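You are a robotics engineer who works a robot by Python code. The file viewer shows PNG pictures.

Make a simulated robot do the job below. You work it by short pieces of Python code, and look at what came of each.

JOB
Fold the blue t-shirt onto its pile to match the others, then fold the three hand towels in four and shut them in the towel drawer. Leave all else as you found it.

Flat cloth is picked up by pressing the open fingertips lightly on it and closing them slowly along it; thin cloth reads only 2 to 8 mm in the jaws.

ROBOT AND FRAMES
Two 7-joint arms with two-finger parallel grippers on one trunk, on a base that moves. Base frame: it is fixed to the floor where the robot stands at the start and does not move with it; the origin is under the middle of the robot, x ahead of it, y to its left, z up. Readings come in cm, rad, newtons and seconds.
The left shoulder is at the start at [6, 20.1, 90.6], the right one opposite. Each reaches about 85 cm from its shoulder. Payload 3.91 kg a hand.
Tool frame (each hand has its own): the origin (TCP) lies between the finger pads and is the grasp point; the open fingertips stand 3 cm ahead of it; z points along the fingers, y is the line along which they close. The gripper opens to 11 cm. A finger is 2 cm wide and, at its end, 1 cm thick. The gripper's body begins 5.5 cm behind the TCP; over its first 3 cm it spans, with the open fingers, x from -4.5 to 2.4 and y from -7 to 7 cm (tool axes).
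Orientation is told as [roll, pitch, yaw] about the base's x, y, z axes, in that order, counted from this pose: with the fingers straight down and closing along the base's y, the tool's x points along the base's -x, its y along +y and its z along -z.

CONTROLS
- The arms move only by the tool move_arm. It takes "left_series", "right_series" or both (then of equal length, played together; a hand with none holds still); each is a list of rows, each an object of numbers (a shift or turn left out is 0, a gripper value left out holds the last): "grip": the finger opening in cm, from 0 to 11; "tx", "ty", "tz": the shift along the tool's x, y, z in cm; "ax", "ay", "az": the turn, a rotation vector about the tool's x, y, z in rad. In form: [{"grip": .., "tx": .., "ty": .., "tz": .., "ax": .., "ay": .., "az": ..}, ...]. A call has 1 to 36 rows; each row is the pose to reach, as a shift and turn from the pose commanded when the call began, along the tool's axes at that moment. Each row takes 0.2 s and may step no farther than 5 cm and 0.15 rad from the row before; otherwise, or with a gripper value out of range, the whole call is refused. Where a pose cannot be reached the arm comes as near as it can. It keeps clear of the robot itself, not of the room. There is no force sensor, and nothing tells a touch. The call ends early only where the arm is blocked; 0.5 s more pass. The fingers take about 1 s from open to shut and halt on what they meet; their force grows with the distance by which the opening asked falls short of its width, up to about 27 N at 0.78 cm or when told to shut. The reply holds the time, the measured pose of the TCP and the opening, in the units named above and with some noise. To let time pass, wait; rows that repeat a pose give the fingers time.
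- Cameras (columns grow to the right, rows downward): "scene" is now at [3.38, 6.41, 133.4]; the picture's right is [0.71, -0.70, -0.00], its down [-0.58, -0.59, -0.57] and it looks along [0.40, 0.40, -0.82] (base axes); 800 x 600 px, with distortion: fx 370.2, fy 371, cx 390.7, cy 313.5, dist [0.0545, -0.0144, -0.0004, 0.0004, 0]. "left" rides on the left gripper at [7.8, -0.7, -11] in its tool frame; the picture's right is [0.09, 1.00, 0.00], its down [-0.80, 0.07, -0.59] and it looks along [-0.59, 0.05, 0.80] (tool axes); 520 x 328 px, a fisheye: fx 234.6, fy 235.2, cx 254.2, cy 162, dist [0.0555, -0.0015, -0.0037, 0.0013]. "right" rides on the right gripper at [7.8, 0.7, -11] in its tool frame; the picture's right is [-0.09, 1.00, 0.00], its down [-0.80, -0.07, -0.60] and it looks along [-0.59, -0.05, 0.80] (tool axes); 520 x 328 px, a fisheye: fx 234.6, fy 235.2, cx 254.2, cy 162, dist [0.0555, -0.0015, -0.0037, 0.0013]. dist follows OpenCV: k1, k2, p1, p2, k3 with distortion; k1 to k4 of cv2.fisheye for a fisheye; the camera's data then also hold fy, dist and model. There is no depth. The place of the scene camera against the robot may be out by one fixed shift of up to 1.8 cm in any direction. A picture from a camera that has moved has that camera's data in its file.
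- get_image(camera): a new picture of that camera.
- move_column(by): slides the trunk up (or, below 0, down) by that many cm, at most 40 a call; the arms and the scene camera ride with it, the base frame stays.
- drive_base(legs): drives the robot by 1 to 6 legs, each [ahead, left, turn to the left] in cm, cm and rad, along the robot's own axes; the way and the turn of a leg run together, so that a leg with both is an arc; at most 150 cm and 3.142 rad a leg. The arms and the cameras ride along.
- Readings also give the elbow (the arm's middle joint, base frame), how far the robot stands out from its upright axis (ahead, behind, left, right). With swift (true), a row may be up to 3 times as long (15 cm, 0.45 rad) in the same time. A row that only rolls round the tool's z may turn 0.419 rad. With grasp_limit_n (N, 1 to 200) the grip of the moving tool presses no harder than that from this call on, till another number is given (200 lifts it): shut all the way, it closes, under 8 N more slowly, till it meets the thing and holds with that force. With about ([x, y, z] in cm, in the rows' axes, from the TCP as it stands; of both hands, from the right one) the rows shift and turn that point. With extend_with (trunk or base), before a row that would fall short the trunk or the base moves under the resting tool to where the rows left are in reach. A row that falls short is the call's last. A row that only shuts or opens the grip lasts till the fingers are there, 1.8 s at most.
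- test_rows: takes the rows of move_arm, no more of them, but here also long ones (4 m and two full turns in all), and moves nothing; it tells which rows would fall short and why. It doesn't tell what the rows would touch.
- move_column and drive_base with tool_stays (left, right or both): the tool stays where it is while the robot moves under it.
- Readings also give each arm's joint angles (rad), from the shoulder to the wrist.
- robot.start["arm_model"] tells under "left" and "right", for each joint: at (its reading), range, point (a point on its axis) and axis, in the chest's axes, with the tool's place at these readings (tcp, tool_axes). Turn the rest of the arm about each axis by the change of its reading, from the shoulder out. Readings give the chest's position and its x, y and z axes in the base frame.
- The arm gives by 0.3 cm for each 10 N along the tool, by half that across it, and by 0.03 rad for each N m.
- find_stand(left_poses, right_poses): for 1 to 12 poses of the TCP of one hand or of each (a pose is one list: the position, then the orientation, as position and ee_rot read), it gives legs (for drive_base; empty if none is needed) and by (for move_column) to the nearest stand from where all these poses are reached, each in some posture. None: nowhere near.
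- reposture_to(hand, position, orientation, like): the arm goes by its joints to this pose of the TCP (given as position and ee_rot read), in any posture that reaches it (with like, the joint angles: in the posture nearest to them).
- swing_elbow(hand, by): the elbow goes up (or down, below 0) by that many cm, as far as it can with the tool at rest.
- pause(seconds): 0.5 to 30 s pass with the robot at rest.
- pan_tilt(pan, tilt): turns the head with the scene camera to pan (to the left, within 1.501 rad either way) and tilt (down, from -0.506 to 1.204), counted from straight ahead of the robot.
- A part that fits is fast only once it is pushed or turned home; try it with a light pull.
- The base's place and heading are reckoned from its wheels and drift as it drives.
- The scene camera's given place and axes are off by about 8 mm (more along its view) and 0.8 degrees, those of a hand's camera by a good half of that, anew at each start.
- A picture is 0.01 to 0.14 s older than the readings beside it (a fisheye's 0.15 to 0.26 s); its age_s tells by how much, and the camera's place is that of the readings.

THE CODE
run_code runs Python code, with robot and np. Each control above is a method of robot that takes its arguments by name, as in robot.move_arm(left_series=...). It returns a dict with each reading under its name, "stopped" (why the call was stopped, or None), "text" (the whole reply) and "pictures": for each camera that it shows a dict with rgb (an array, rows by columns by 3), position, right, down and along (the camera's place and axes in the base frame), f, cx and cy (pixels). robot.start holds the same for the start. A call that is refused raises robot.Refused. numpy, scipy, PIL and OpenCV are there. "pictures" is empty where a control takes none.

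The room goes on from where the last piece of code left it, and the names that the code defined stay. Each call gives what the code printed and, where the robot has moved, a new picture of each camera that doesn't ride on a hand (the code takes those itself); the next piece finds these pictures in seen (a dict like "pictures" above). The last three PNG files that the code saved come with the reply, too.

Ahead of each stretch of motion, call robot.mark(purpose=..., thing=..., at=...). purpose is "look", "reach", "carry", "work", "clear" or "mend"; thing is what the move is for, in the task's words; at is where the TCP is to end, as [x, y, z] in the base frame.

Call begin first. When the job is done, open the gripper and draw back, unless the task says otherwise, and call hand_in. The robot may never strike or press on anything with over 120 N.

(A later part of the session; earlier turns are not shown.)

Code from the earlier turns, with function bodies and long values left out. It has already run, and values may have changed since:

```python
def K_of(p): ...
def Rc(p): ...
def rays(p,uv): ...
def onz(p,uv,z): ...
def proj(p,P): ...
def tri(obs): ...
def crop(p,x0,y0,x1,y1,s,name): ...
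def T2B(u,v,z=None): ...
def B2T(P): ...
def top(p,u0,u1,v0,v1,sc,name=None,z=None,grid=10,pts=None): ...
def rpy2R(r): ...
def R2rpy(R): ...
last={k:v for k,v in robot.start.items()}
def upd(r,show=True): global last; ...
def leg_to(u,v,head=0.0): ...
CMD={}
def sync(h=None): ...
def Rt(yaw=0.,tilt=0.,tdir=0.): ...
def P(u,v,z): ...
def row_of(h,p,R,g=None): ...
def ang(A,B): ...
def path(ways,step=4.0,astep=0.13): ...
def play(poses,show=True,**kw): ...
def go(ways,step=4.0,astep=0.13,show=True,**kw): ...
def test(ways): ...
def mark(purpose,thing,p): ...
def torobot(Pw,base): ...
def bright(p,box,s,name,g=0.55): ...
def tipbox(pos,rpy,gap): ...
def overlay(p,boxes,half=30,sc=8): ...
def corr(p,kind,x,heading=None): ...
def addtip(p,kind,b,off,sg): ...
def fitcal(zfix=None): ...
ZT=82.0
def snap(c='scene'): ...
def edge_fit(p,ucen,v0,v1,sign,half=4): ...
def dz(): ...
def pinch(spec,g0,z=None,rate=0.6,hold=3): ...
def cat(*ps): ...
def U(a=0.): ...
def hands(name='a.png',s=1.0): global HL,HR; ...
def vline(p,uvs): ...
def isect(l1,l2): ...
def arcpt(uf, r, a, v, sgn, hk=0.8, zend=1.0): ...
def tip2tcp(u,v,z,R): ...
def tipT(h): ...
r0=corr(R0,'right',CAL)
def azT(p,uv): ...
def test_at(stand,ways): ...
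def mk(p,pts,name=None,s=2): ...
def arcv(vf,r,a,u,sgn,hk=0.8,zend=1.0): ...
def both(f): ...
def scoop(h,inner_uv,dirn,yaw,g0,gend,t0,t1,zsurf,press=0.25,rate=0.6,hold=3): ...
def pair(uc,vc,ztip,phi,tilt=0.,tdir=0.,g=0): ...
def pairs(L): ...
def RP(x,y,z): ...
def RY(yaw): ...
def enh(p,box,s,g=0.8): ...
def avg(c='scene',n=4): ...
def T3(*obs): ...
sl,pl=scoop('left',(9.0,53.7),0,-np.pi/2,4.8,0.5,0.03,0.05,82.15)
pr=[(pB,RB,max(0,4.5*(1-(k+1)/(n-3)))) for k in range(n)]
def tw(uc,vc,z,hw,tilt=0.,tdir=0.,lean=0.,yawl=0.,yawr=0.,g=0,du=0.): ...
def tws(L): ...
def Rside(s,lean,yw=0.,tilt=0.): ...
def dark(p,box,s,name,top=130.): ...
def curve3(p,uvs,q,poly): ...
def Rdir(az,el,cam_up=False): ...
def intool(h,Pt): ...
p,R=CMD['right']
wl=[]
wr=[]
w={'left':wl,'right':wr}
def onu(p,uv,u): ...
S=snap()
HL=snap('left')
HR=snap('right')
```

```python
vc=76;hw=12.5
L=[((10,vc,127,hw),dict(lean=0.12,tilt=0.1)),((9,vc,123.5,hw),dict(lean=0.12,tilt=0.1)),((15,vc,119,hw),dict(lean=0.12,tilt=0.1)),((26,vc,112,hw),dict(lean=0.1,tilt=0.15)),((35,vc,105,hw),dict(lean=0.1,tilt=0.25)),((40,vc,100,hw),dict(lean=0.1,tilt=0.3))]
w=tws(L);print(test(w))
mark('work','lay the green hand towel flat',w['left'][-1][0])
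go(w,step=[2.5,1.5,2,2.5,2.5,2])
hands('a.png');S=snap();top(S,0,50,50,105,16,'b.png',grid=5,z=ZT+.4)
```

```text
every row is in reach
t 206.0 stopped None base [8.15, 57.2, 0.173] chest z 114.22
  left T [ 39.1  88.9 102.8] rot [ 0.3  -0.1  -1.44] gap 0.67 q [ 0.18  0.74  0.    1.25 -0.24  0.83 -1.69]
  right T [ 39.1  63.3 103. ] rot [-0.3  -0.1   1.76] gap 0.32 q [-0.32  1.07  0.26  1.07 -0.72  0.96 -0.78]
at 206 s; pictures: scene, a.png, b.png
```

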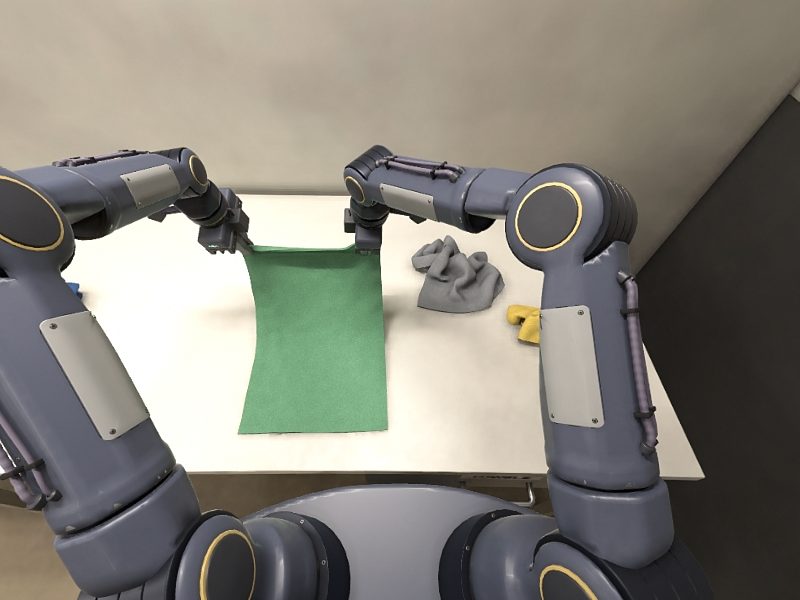

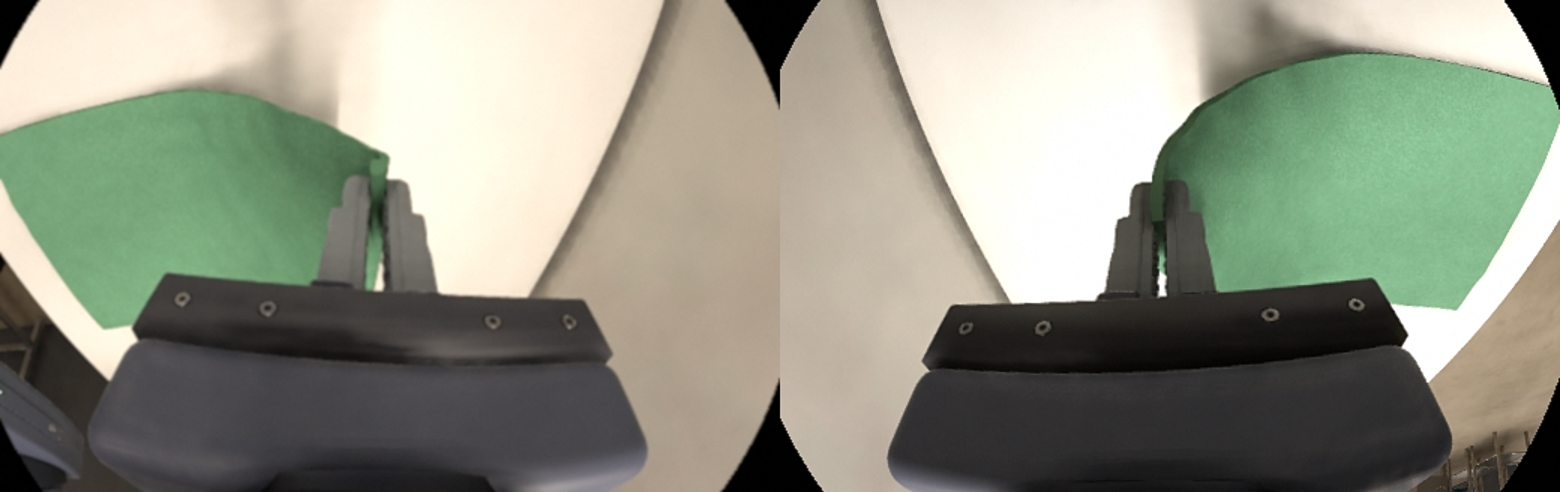

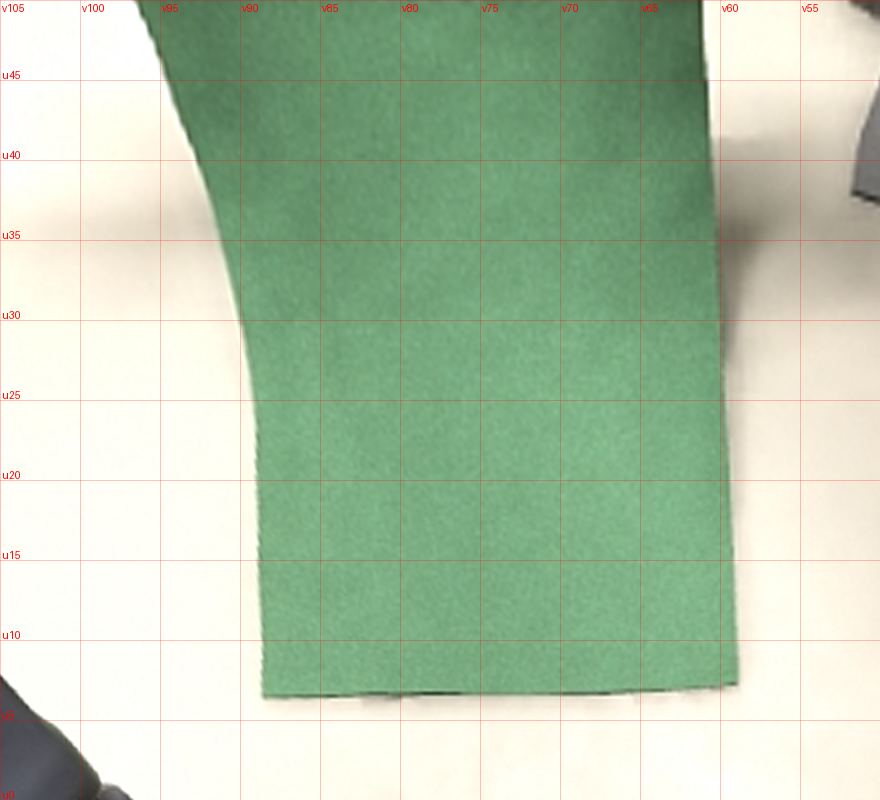

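```python
L=[((47.5,vc,97.5,hw),dict(lean=0.1,tilt=0.45)),((42,vc,99,hw),dict(lean=0.1,tilt=0.35)),((34,vc,99,hw),dict(lean=0.05,tilt=0.25))]
w=tws(L);print(test(w))
mark('work','fold the green hand towel in half',P(15,88,87))
go(w,step=[1.8,2.2,2.5])
hands('a.png');S=snap();top(S,0,50,50,105,16,'b.png',grid=5,z=ZT+.4)
```

```text
every row is in reach
t 208.8 stopped None base [8.15, 57.2, 0.173] chest z 114.17
  left T [ 33.3  88.7 101.8] rot [ 0.25 -0.05 -1.42] gap 0.66 q [ 0.14  0.62 -0.05  1.5  -0.31  0.74 -1.61]
  right T [ 33.4  63.3 102.1] rot [-0.25 -0.05  1.74] gap 0.32 q [-0.37  0.98  0.24  1.29 -0.75  0.93 -0.64]
at 210 s; pictures: scene, a.png, b.png
```

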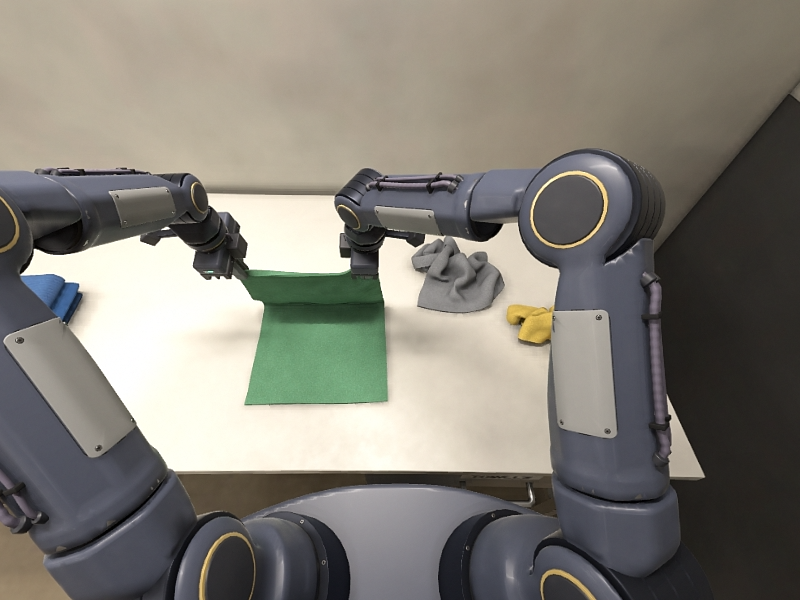

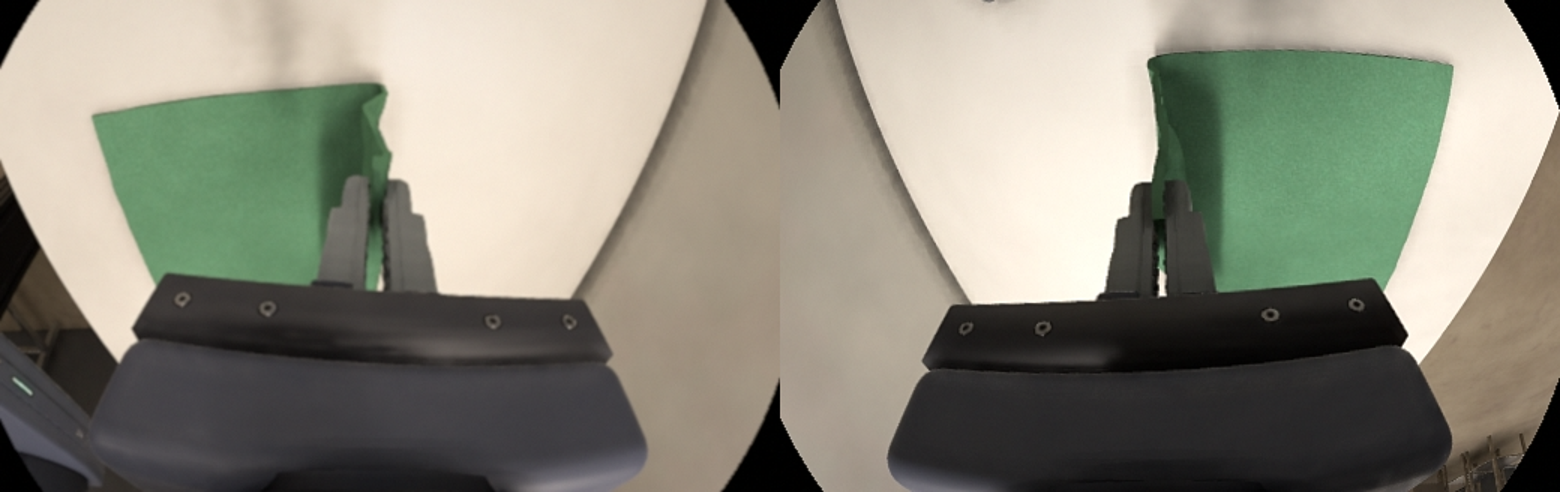

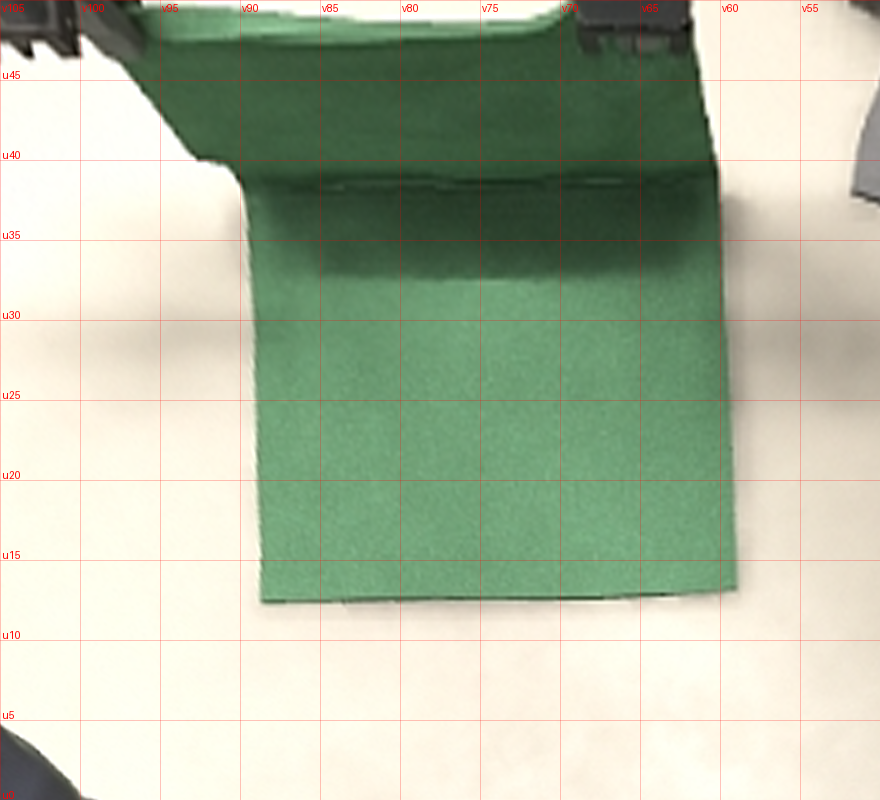

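```python
vc=74.1
L=[((27,75.2,96.5,hw),dict(lean=0.03,tilt=0.35,du=0.1)),((21,74.5,91.5,hw),dict(tilt=0.45,du=0.2)),((17.6,vc,87,hw),dict(tilt=0.55,du=0.25)),((16.4,vc,84.2,hw),dict(tilt=0.6,du=0.25))]
w=tws(L);print(test(w))
go(w,step=[2.5,2.5,2,1.2])
hands('a.png');S=snap();top(S,0,50,50,105,16,'b.png',grid=5,z=ZT+.6)
```

```text
every row is in reach
t 213.7 stopped None base [8.15, 57.2, 0.173] chest z 114.05
  left T [14.7 86.6 86.6] rot [ 0.6   0.   -1.41] gap 0.66 q [-0.01  0.88 -0.56  2.37 -0.4  -0.77 -1.52]
  right T [14.3 61.6 86.8] rot [-0.6   0.    1.74] gap 0.32 q [-0.97  1.19 -0.22  2.09 -2.08  0.54  1.34]
at 214 s; pictures: scene, a.png, b.png
```

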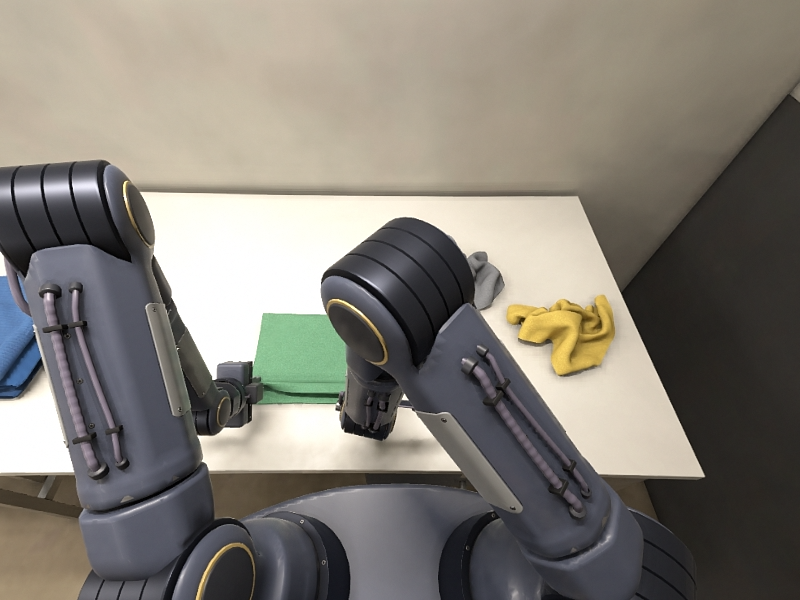

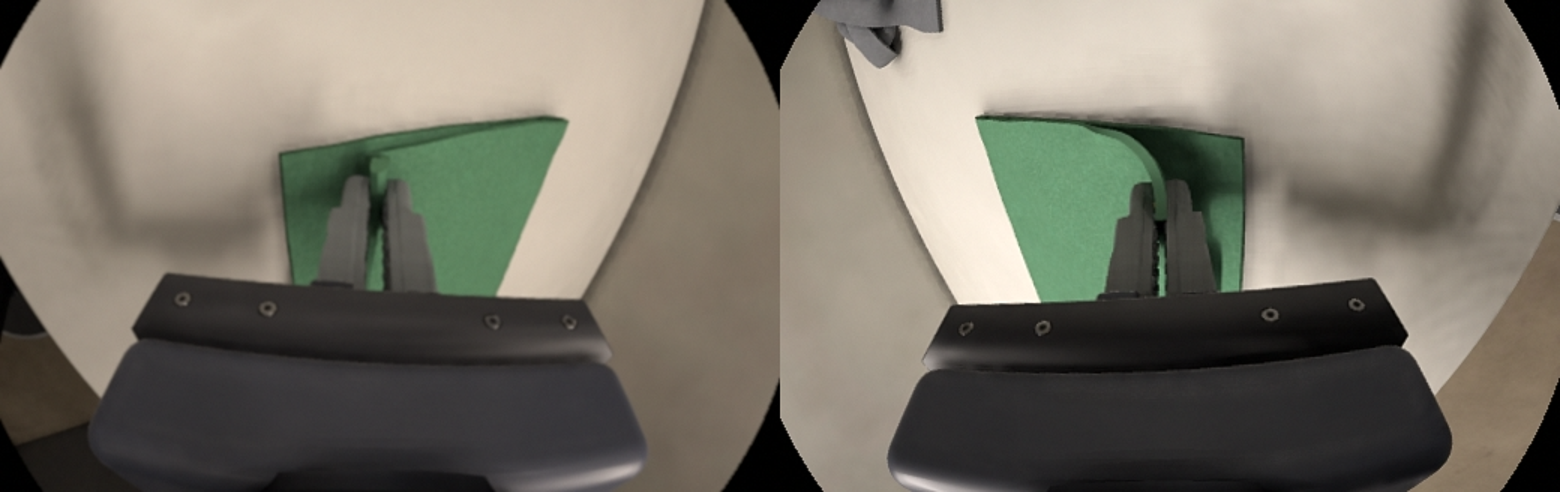

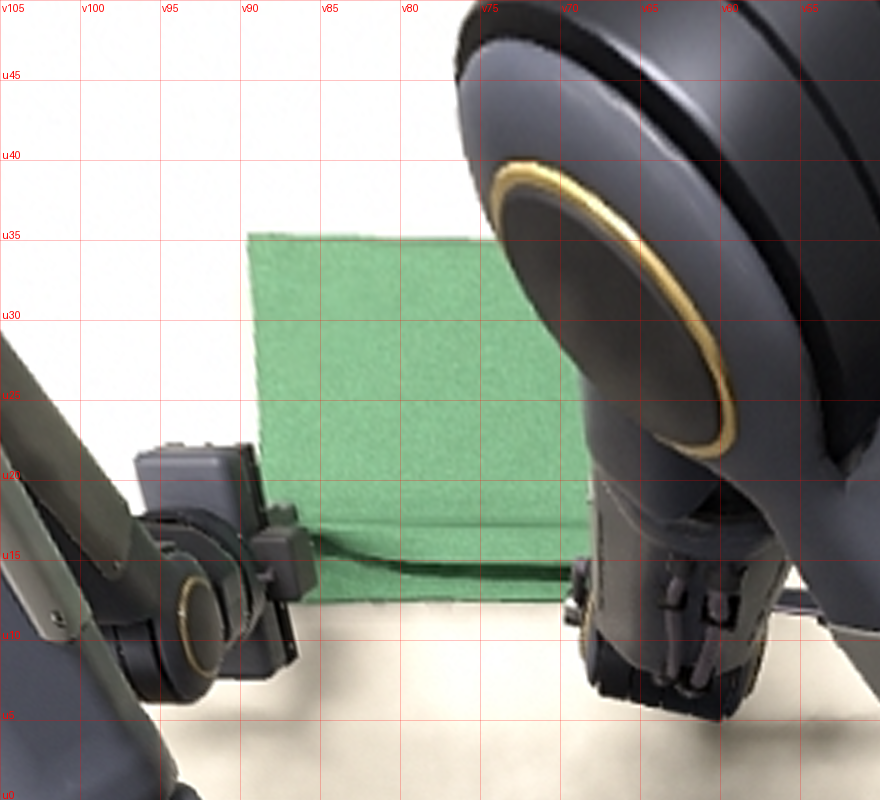

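```python
L=[((16.0,vc,84.4,hw),dict(tilt=0.6,du=0.25,g=1.5)),((15.4,vc,84.8,hw),dict(tilt=0.55,du=0.25,g=2.8)),((11,vc,85.3,hw),dict(tilt=0.35,du=0.25,g=2.8)),((11,vc+1,92,hw+5),dict(tilt=0.1,g=4))]
w=tws(L);print(test(w))
mark('clear','the green hand towel',w['left'][-1][0])
go(w,step=[0.25,0.35,1.2,2.8],astep=0.1)
hands('a.png');S=snap();top(S,0,50,50,105,16,'b.png',grid=5,z=ZT+.6)
```

```text
every row is in reach
t 216.8 stopped None base [8.15, 57.2, 0.173] chest z 114.03
  left T [10.6 92.5 94.9] rot [ 0.1   0.   -1.41] gap 4.01 q [ 0.32  0.35 -0.16  2.19 -0.54  0.41 -1.59]
  right T [10.6 57.7 95.2] rot [-0.1   0.    1.73] gap 4.03 q [-0.51  0.76  0.15  2.09 -0.87  0.61 -0.15]
at 217 s; pictures: scene, a.png, b.png
```

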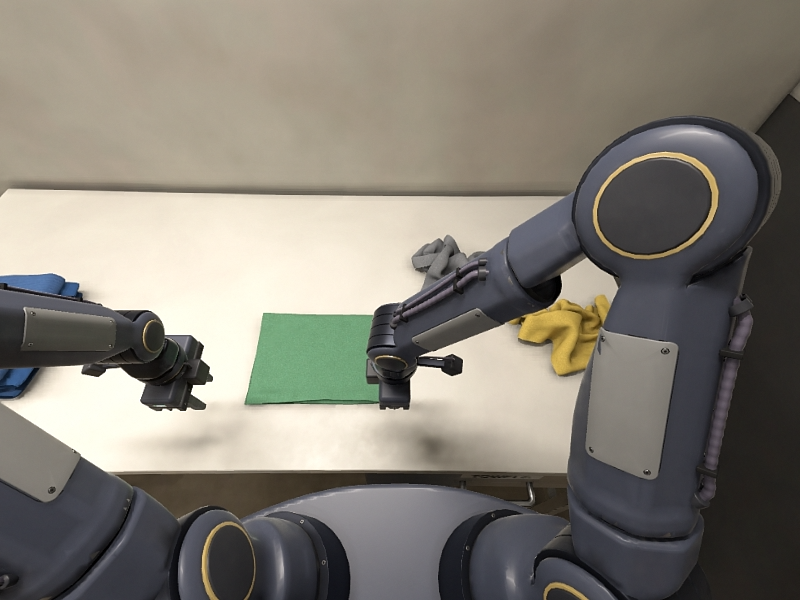

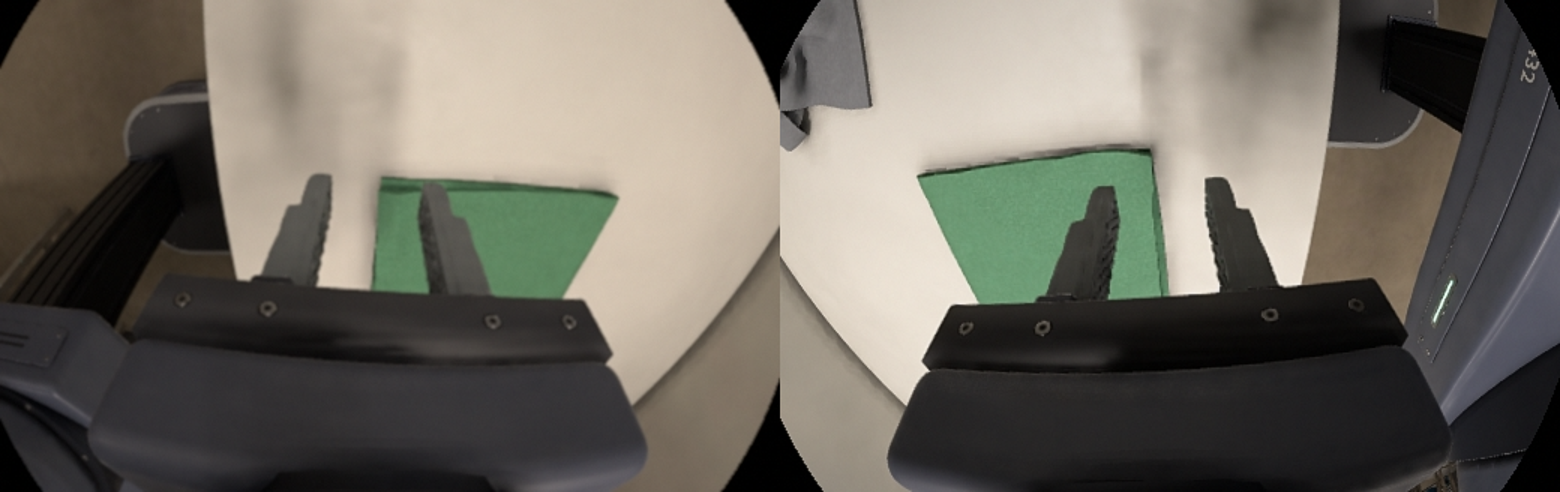

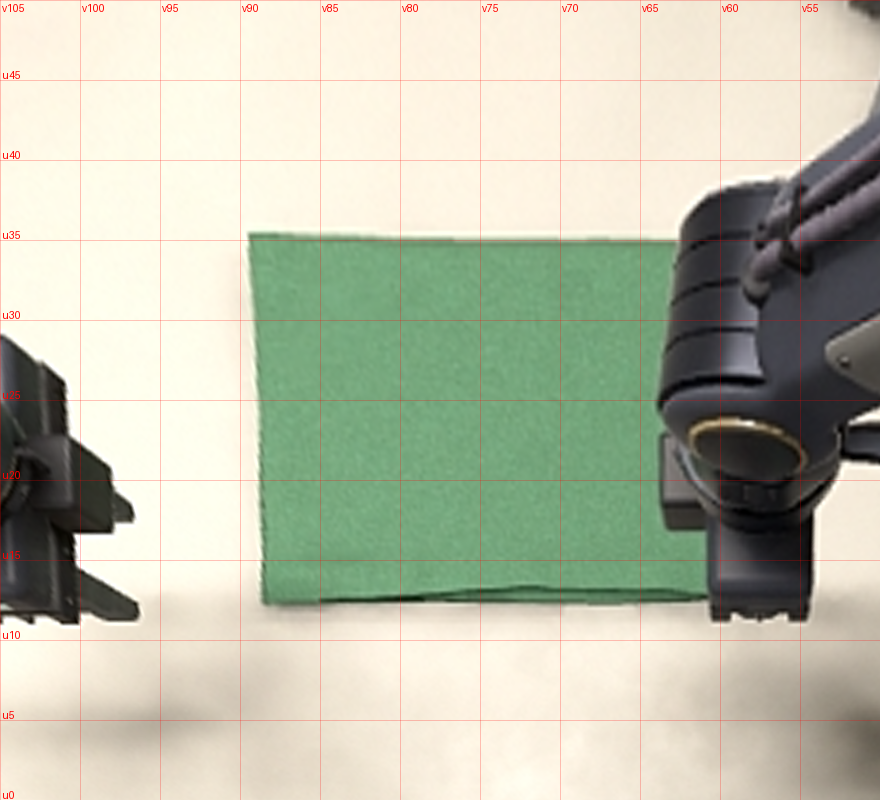

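```python
def second_fold_reach(nearpt,farpt,g0=5.2):
    global pl,pr
    sl,pl=scoop('left',farpt,-np.pi/2,-np.pi+1e-3,g0,1.2,0.1,0.17,82.2)
    sr,pr=scoop('right',nearpt,-np.pi/2,0,g0,1.2,0.1,0.17,82.2)
    return sl,sr
print(B2T(onz(HR,[((918-780)/1.5,176/1.5),((1151-780)/1.5,149/1.5)],82.5)).round(1),B2T(onz(HL,[(381/1.5,177/1.5),(619/1.5,198/1.5)],82.5)).round(1))
sl,sr=second_fold_reach((14.8,84.0),(32.9,84.7))
w={'left':[(P(28,92,96),Rt(-2.4),5.2),(sl[0]+[0,0,4],sl[1],5.2),(sl[0]+[0,0,1.5],sl[1],5.2)],'right':[(P(12,70,94),Rt(0.75),5.2),(sr[0]+[0,0,4],sr[1],5.2),(sr[0]+[0,0,1.5],sr[1],5.2)]}
print(test(w))
mark('reach','the green hand towel, left edge',sl[0])
go(w,step=[4,3,1.3])
hands('a.png')
```

```text
[[34.6 59.3 82.5]
 [12.7 59.  82.5]] [[12.3 88.9 82.5]
 [35.5 88.5 82.5]]
every row is in reach
t 220.3 stopped None base [8.15, 57.2, 0.173] chest z 114.05
  left T [32.9 87.6 86.8] rot [ 0.1   0.   -2.98] gap 5.24 q [ 0.43  1.03  0.32  1.29 -0.68  0.89 -2.97]
  right T [14.8 87.1 86.9] rot [-0.1   0.    0.16] gap 5.21 q [-0.96  1.62 -0.03  0.73 -0.24  1.18  1.11]
at 220 s; pictures: scene, a.png
```

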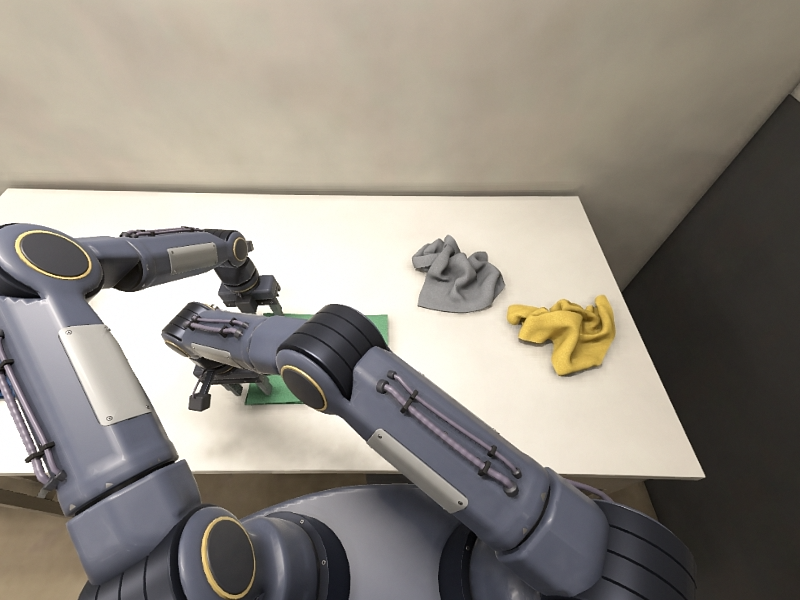

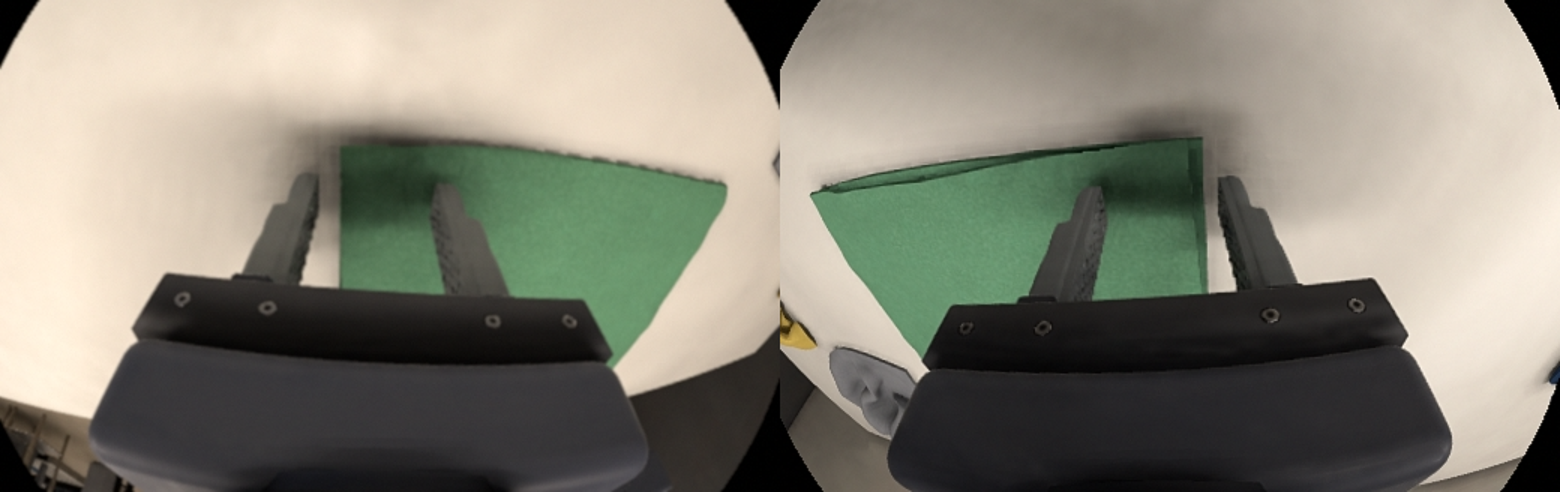

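```python
mark('work','fold the green hand towel in four',P(33,64,87))
go({'left':[(sl[0],sl[1],5.2)],'right':[(sr[0],sr[1],5.2)]},step=0.6,show=False);print(dz())
play({'left':pl,'right':pr});print(tipT('left'),tipT('right'))
def fold2_ways(un,uf,vn0,vf0,vn1,vf1,fs,hk=0.75,zend=2.6,tend=0.45):
    wl=[];wr=[]
    for f in fs:
        a=np.pi*f;t=-0.15*max(0,1-2*f)+tend*max(0,2*f-1)
        for w_,u,v0,v1,yaw in((wl,uf,vf0,vf1,-np.pi+1e-3),(wr,un,vn0,vn1,0)):
            R=Rt(yaw,t,np.pi/2);r=(v0-v1)/2
            w_.append((tip2tcp(u,(v0+v1)/2+r*np.cos(a),ZT+0.3+hk*r*np.sin(a)+(zend-0.3)*f,R),R,0))
    return {'left':wl,'right':wr}
F2=(14.8,32.9,84.4,85.1,63.3,63.8)
go(fold2_ways(*F2,[0.12,0.25,0.38,0.5]),step=2.2)
hands('a.png')
```

```text
{'left': np.float64(0.06), 'right': np.float64(0.23)}
t 223.8 stopped None base [8.15, 57.21, 0.173] chest z 114.04
  left T [32.9 86.1 85.7] rot [ 0.17  0.   -2.97] gap 0.87 q [ 0.48  1.08  0.4   1.28 -0.7   0.9  -2.97]
  right T [14.9 85.1 85.5] rot [-0.17 -0.    0.16] gap 0.77 q [-0.96  1.64 -0.06  0.74 -0.25  1.2   1.12]
[32.8994     85.29135056 82.16993694] [14.8        84.59135086 82.16993705]
t 225.9 stopped None base [8.15, 57.21, 0.173] chest z 114.24
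  left T [33.  74.5 94.4] rot [ 0.   -0.   -2.98] gap 0.8 q [ 0.12  0.96  0.34  1.37 -0.75  1.03 -2.6 ]
  right T [14.7 73.8 94.6] rot [-0.    0.    0.16] gap 0.65 q [-0.84  1.11 -0.03  1.48 -0.29  0.84  1.05]
at 226 s; pictures: scene, a.png
```

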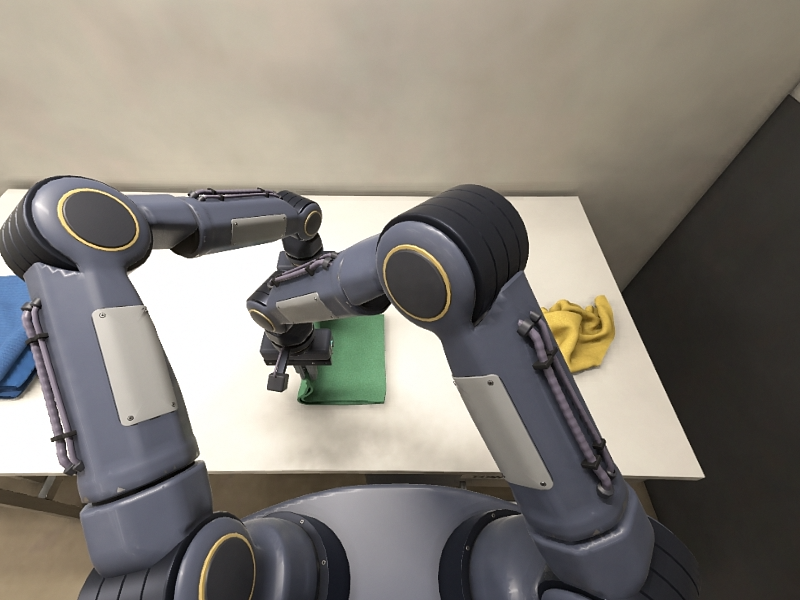

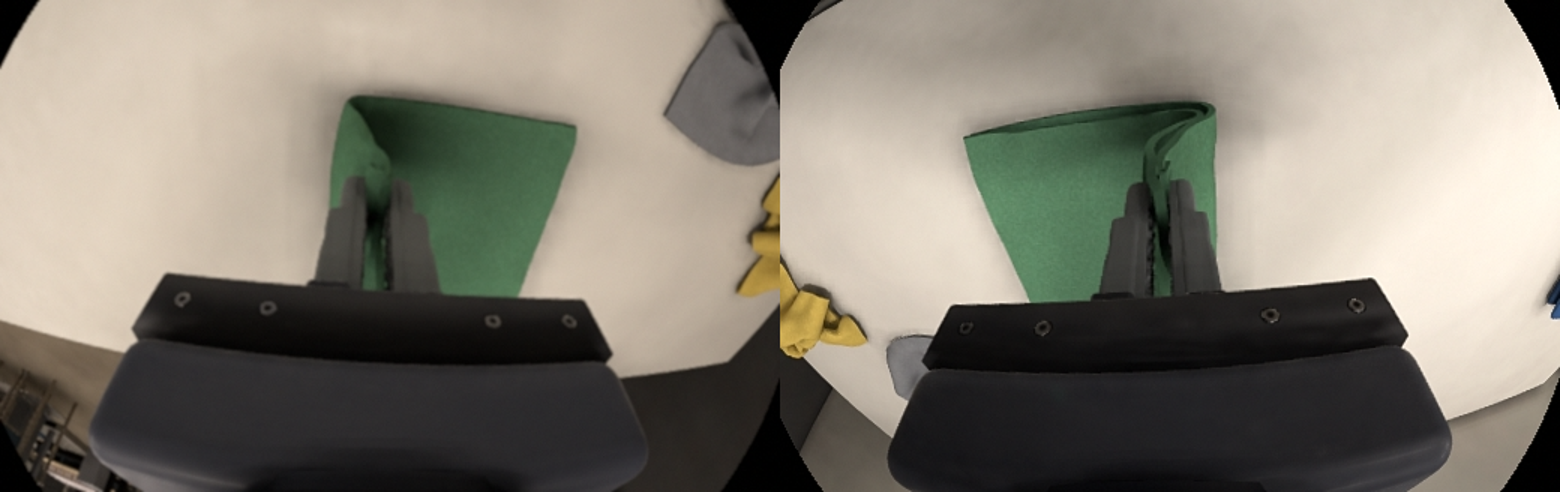

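```python
e1=B2T(onz(HR,[((964-780)/1.5,138/1.5)],82.4))[0];e2=B2T(onz(HL,[(576/1.5,127/1.5)],82.5))[0];print(e1,e2)
F2=(14.8,32.9,84.4,85.1,e1[1]+4.1,e2[1]+4.0)
w=fold2_ways(*F2,[0.62,0.75,0.88,1.0]);print(test(w))
go(w,step=1.8,astep=0.1)
hands('a.png')
```

```text
[12.94485155 59.58635385 82.4       ] [35.18562529 60.22702101 82.5       ]
every row is in reach
t 229.3 stopped None base [8.15, 57.2, 0.172] chest z 114.09
  left T [32.9 62.9 87.2] rot [-0.45  0.   -2.98] gap 0.79 q [-0.32  1.36  0.13  1.05 -0.92  1.27 -2.24]
  right T [14.9 62.6 87.4] rot [ 0.45 -0.    0.16] gap 0.65 q [-0.22  1.03  0.16  1.96 -0.34  0.13  0.64]
at 229 s; pictures: scene, a.png
```

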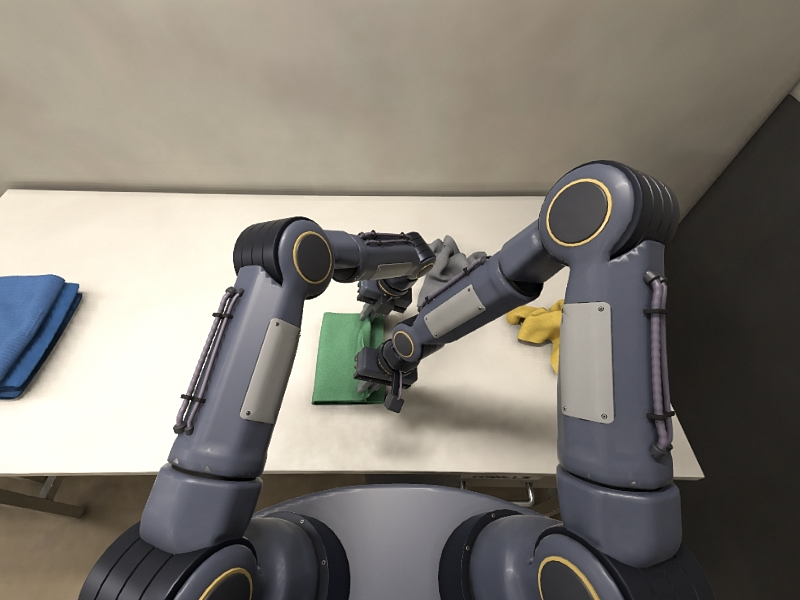

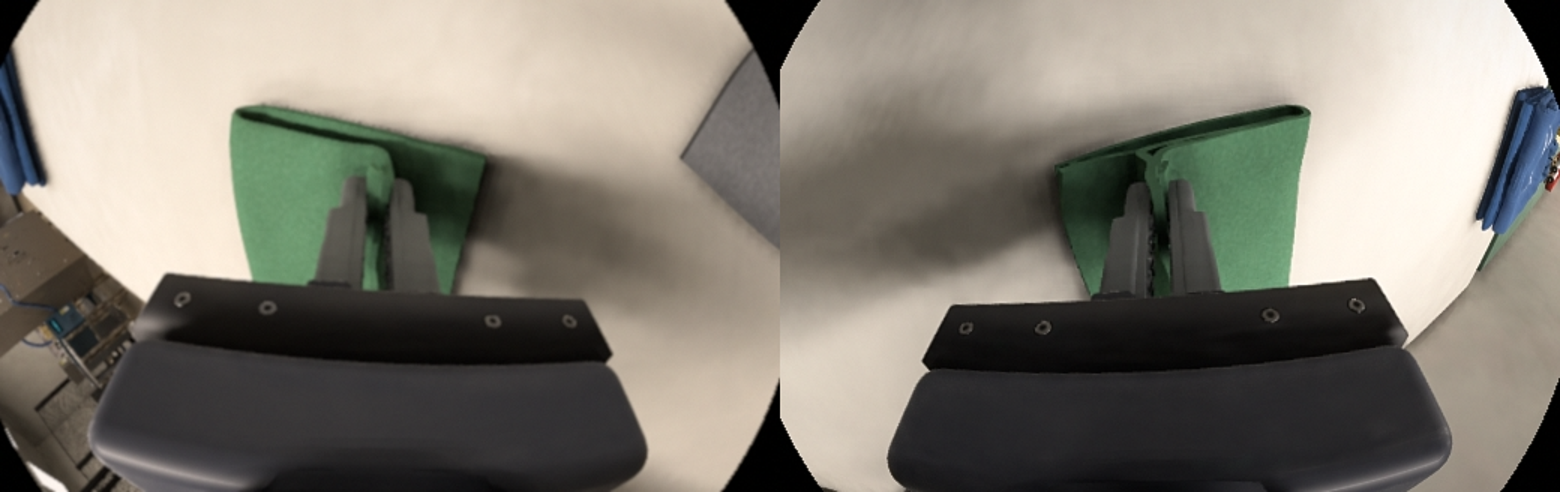

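```python
def release2(end_l,end_r):
    w={}
    for h,yaw,end in(('left',-np.pi+1e-3,end_l),('right',0,end_r)):
        t=tipT(h);R1=Rt(yaw,0.45,np.pi/2);R2=Rt(yaw,0.3,np.pi/2);R3=Rt(yaw,0.15,np.pi/2)
        w[h]=[(tip2tcp(t[0],t[1]-0.5,84.8,R1),R1,2),(tip2tcp(t[0],t[1]-1.3,84.9,R2),R2,3.4),(tip2tcp(t[0],t[1]-6,84.9,R3),R3,3.4),(tip2tcp(t[0],t[1]-6.5,90,R3),R3,3.4),end]
    return w
w=release2((P(33,76,103),Rt(-2.2),5),(P(6,42,98),Rt(0),5));print(test(w))
mark('clear','the green hand towel',w['right'][-1][0])
go(w,step=[0.3,0.4,1.2,2.5,4],astep=0.12)
S=snap();top(S,0,50,45,100,16,'b.png',grid=5,z=ZT+1.2);hands('a.png')
```

```text
every row is in reach
t 233.6 stopped None base [8.15, 57.2, 0.173] chest z 114.15
  left T [ 33.1  76.2 103. ] rot [-0.    0.   -2.04] gap 5.03 q [ 0.01  0.79  0.21  1.32 -0.55  1.16 -1.83]
  right T [ 5.9 42.  98.1] rot [ 0.   -0.    0.16] gap 5.04 q [-0.46  0.36 -0.24  2.4  -0.53  0.53  0.71]
at 234 s; pictures: scene, b.png, a.png
```

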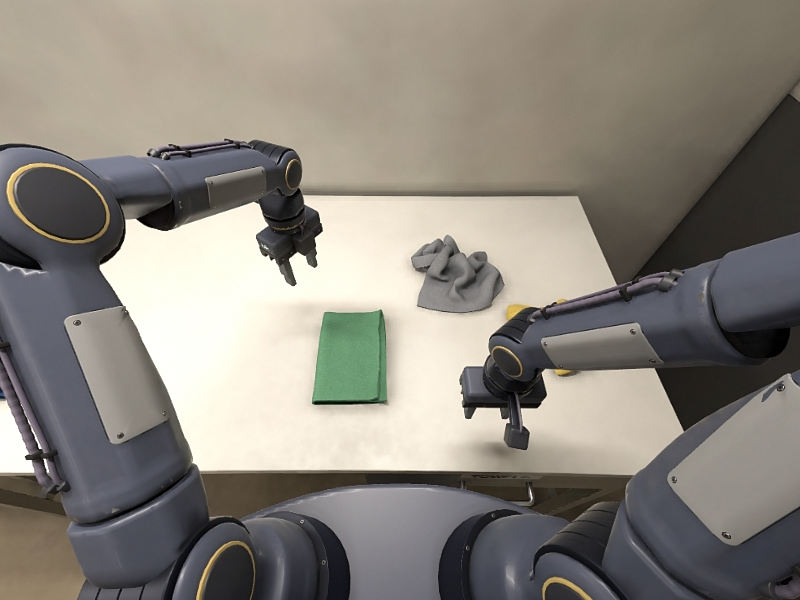

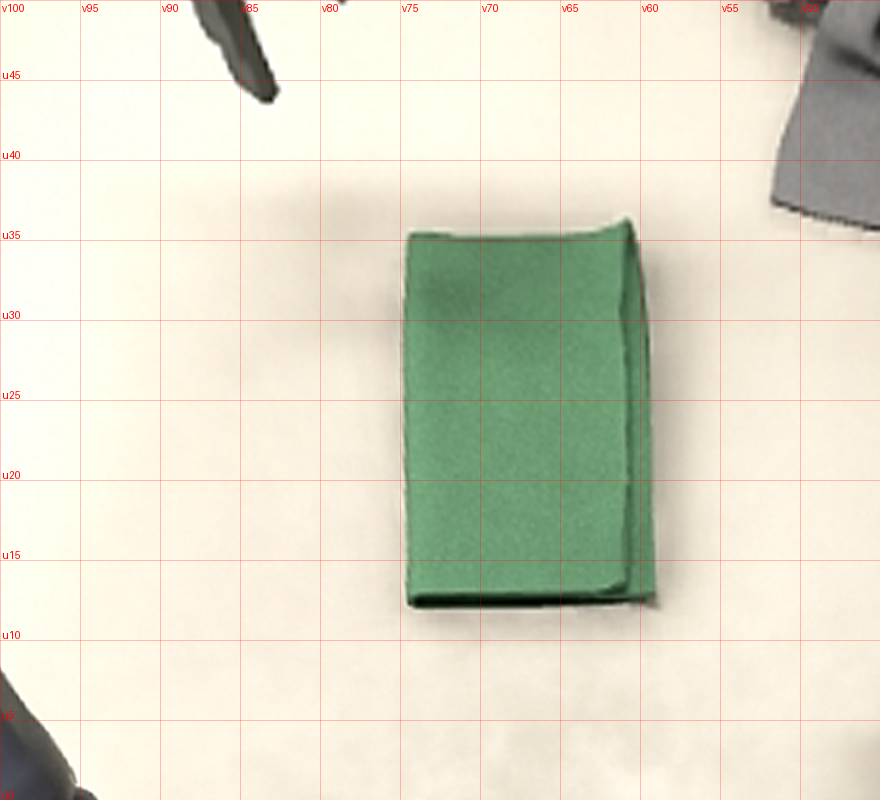

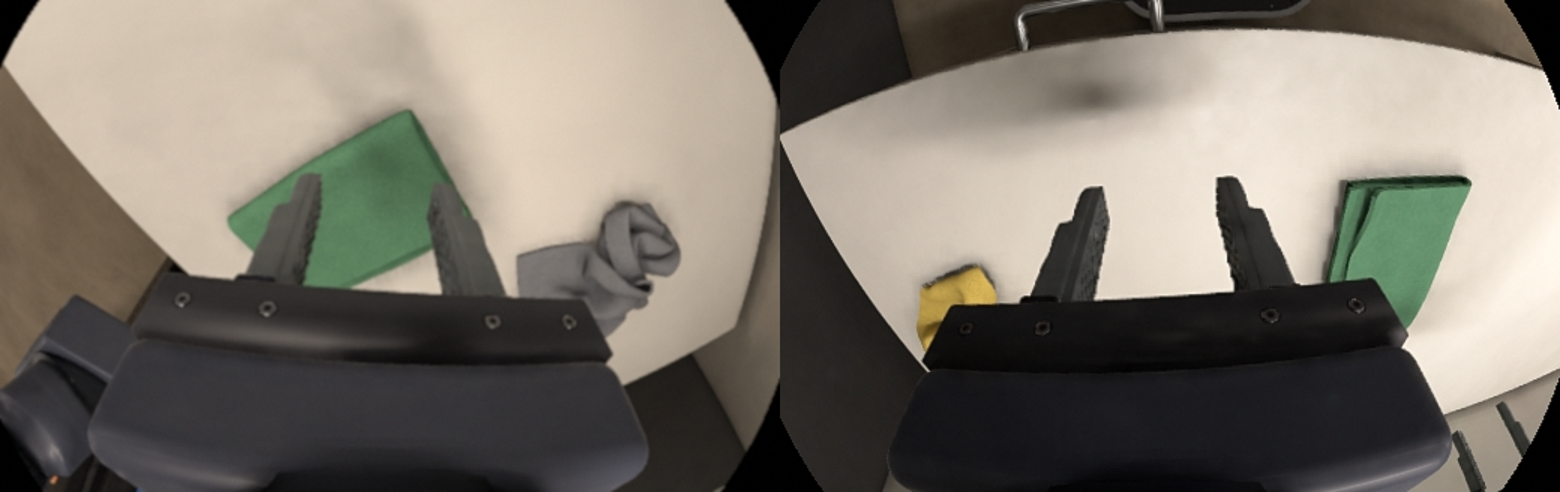

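```python
enh(S,(440,465,560,520),8,0.55).save('a.png');enh(HR,(140,0,280,50),7,0.6).save('b.png')
T3((S,(531,503)),(HR,(160.5,9)))
print(B2T(onz(S,[(532,488),(531,503),(463,488),(500,504.5)],71.3)).round(1),B2T(onz(HR,[(162,32),(160.5,9),(200,2),(252,20)],71.3)).round(1))
print(B2T(onz(r0,[(326,89),(336,116)],65)).round(1))
RH=Rt(np.pi/2,0.96,0)
def hp(u,back=0): return P(u,36.2,71.3)-(1.3+back)*RH[:,2]
for stand in [(-24,80,0),(-26,82,-0.3),(-30,82,-0.3),(-28,84,-0.5)]:
    print(stand,test_at(stand,{'right':[(P(-8,36,95),Rt(1.2,0.4,0),3.5),(hp(-4.5,7),RH,3.5),(hp(-4.5),RH,3.5),(hp(-20),RH,0),(hp(-36),RH,0),(hp(-36,6),RH,4)]}))
```

```text
[-4.  29.2 71.6] [0.23, 0.23]
[[-1.2 28.5 71.3]
 [-4.  29.3 71.3]
 [-1.4 42.9 71.3]
 [-4.4 35.7 71.3]] [[-0.4 28.3 71.3]
 [-4.  28.8 71.3]
 [-3.8 35.1 71.3]
 [-0.1 42.5 71.3]]
[[ 3.8  9.5 65. ]
 [ 9.1 10.8 65. ]]
(-24, 80, 0) every row is in reach
(-26, 82, -0.3) every row is in reach
(-30, 82, -0.3) every row is in reach
(-28, 84, -0.5) every row is in reach
at 234 s; pictures: scene, a.png, b.png
```

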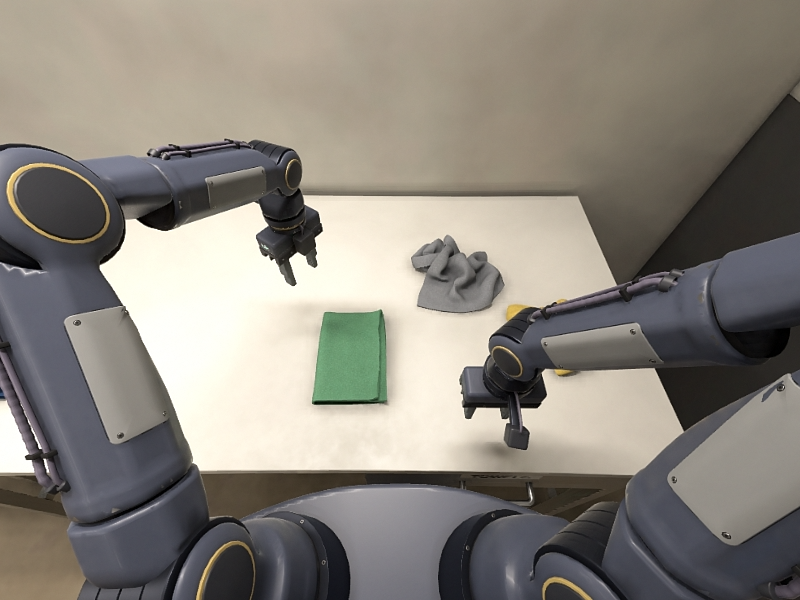

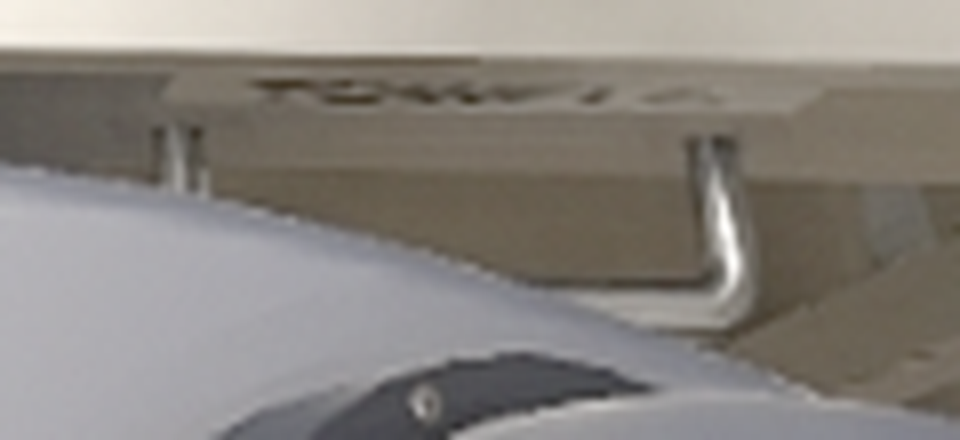

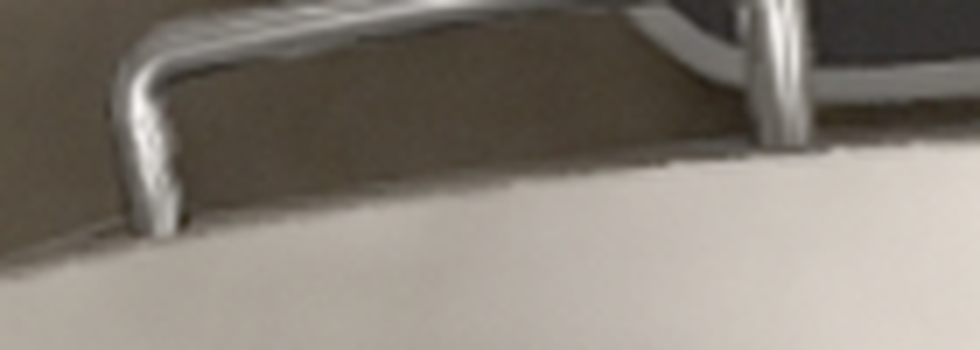

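```python
def hp(u,back=0,v=35.7,z=71.4): return P(u,v,z)-(1.3+back)*RH[:,2]
mark('reach','the towel drawer handle',hp(-4.1))
leg=leg_to(-24,80,head=-0.1);print(leg)
r=upd(robot.drive_base(legs=[leg]));sync()
print(B2T(np.r_[last['robot x, y, heading'][:2],0]))
w={'right':[(P(-2,46,97),Rt(0.7,0.2,0),3.5),(P(-12,36,88),Rt(1.35,0.65,0),3.5),(hp(-4.1,7),RH,3.5)],
   'left':[(P(28,100,103),Rt(-1.9),5),(P(20,110,103),Rt(-1.7),5),(P(17,114,103),Rt(-1.6),5)]}
print(test(w));go(w,step=4,astep=0.13)
upd(robot.pan_tilt(pan=-0.45,tilt=1.05),False)
hands('a.png');S=snap();print(edge_fit(S,81.4,5,60,1),edge_fit(S,0,3,60,-1))
mk(HR,[P(-4.1,35.7,71.4),P(-4.1,29,71.4),P(-4.1,42.5,71.4),P(-0.3,28.5,71.4),P(-0.3,42.7,71.4),P(-0.5,35,82)],'b.png')
```

```text
[-1.6973263416172275, 22.37367048562392, -0.11099999999999999]
t 235.7 stopped None base [4.17, 79.19, 0.067] chest z 114.06
  left T [ 34.   92.3 103. ] rot [-0.   -0.   -2.15] gap 5.03 q [ 0.01  0.79  0.21  1.32 -0.55  1.16 -1.82]
  right T [ 3.5 61.3 98. ] rot [0.   0.   0.06] gap 5.04 q [-0.45  0.36 -0.24  2.4  -0.52  0.53  0.7 ]
[-23.68108318  79.92850545   0.        ]
every row is in reach
t 240.7 stopped None base [4.17, 79.18, 0.067] chest z 114.04
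  left T [ 17. 114. 103.] rot [ 0.    0.   -1.44] gap 5.03 q [ 0.38  0.25 -0.02  1.92 -0.43  0.87 -1.64]
  right T [-11.   35.7  76.2] rot [-0.96  0.    1.73] gap 3.54 q [ 1.95  1.13  0.23  1.97 -1.78 -0.77 -1.89]
(array([1.26424512e-03, 8.10770939e+01]), np.float64(1.0)) (array([ 4.69606253e-18, -5.00000000e-01]), np.float64(1.0))
at 242 s; pictures: scene, a.png, b.png
```

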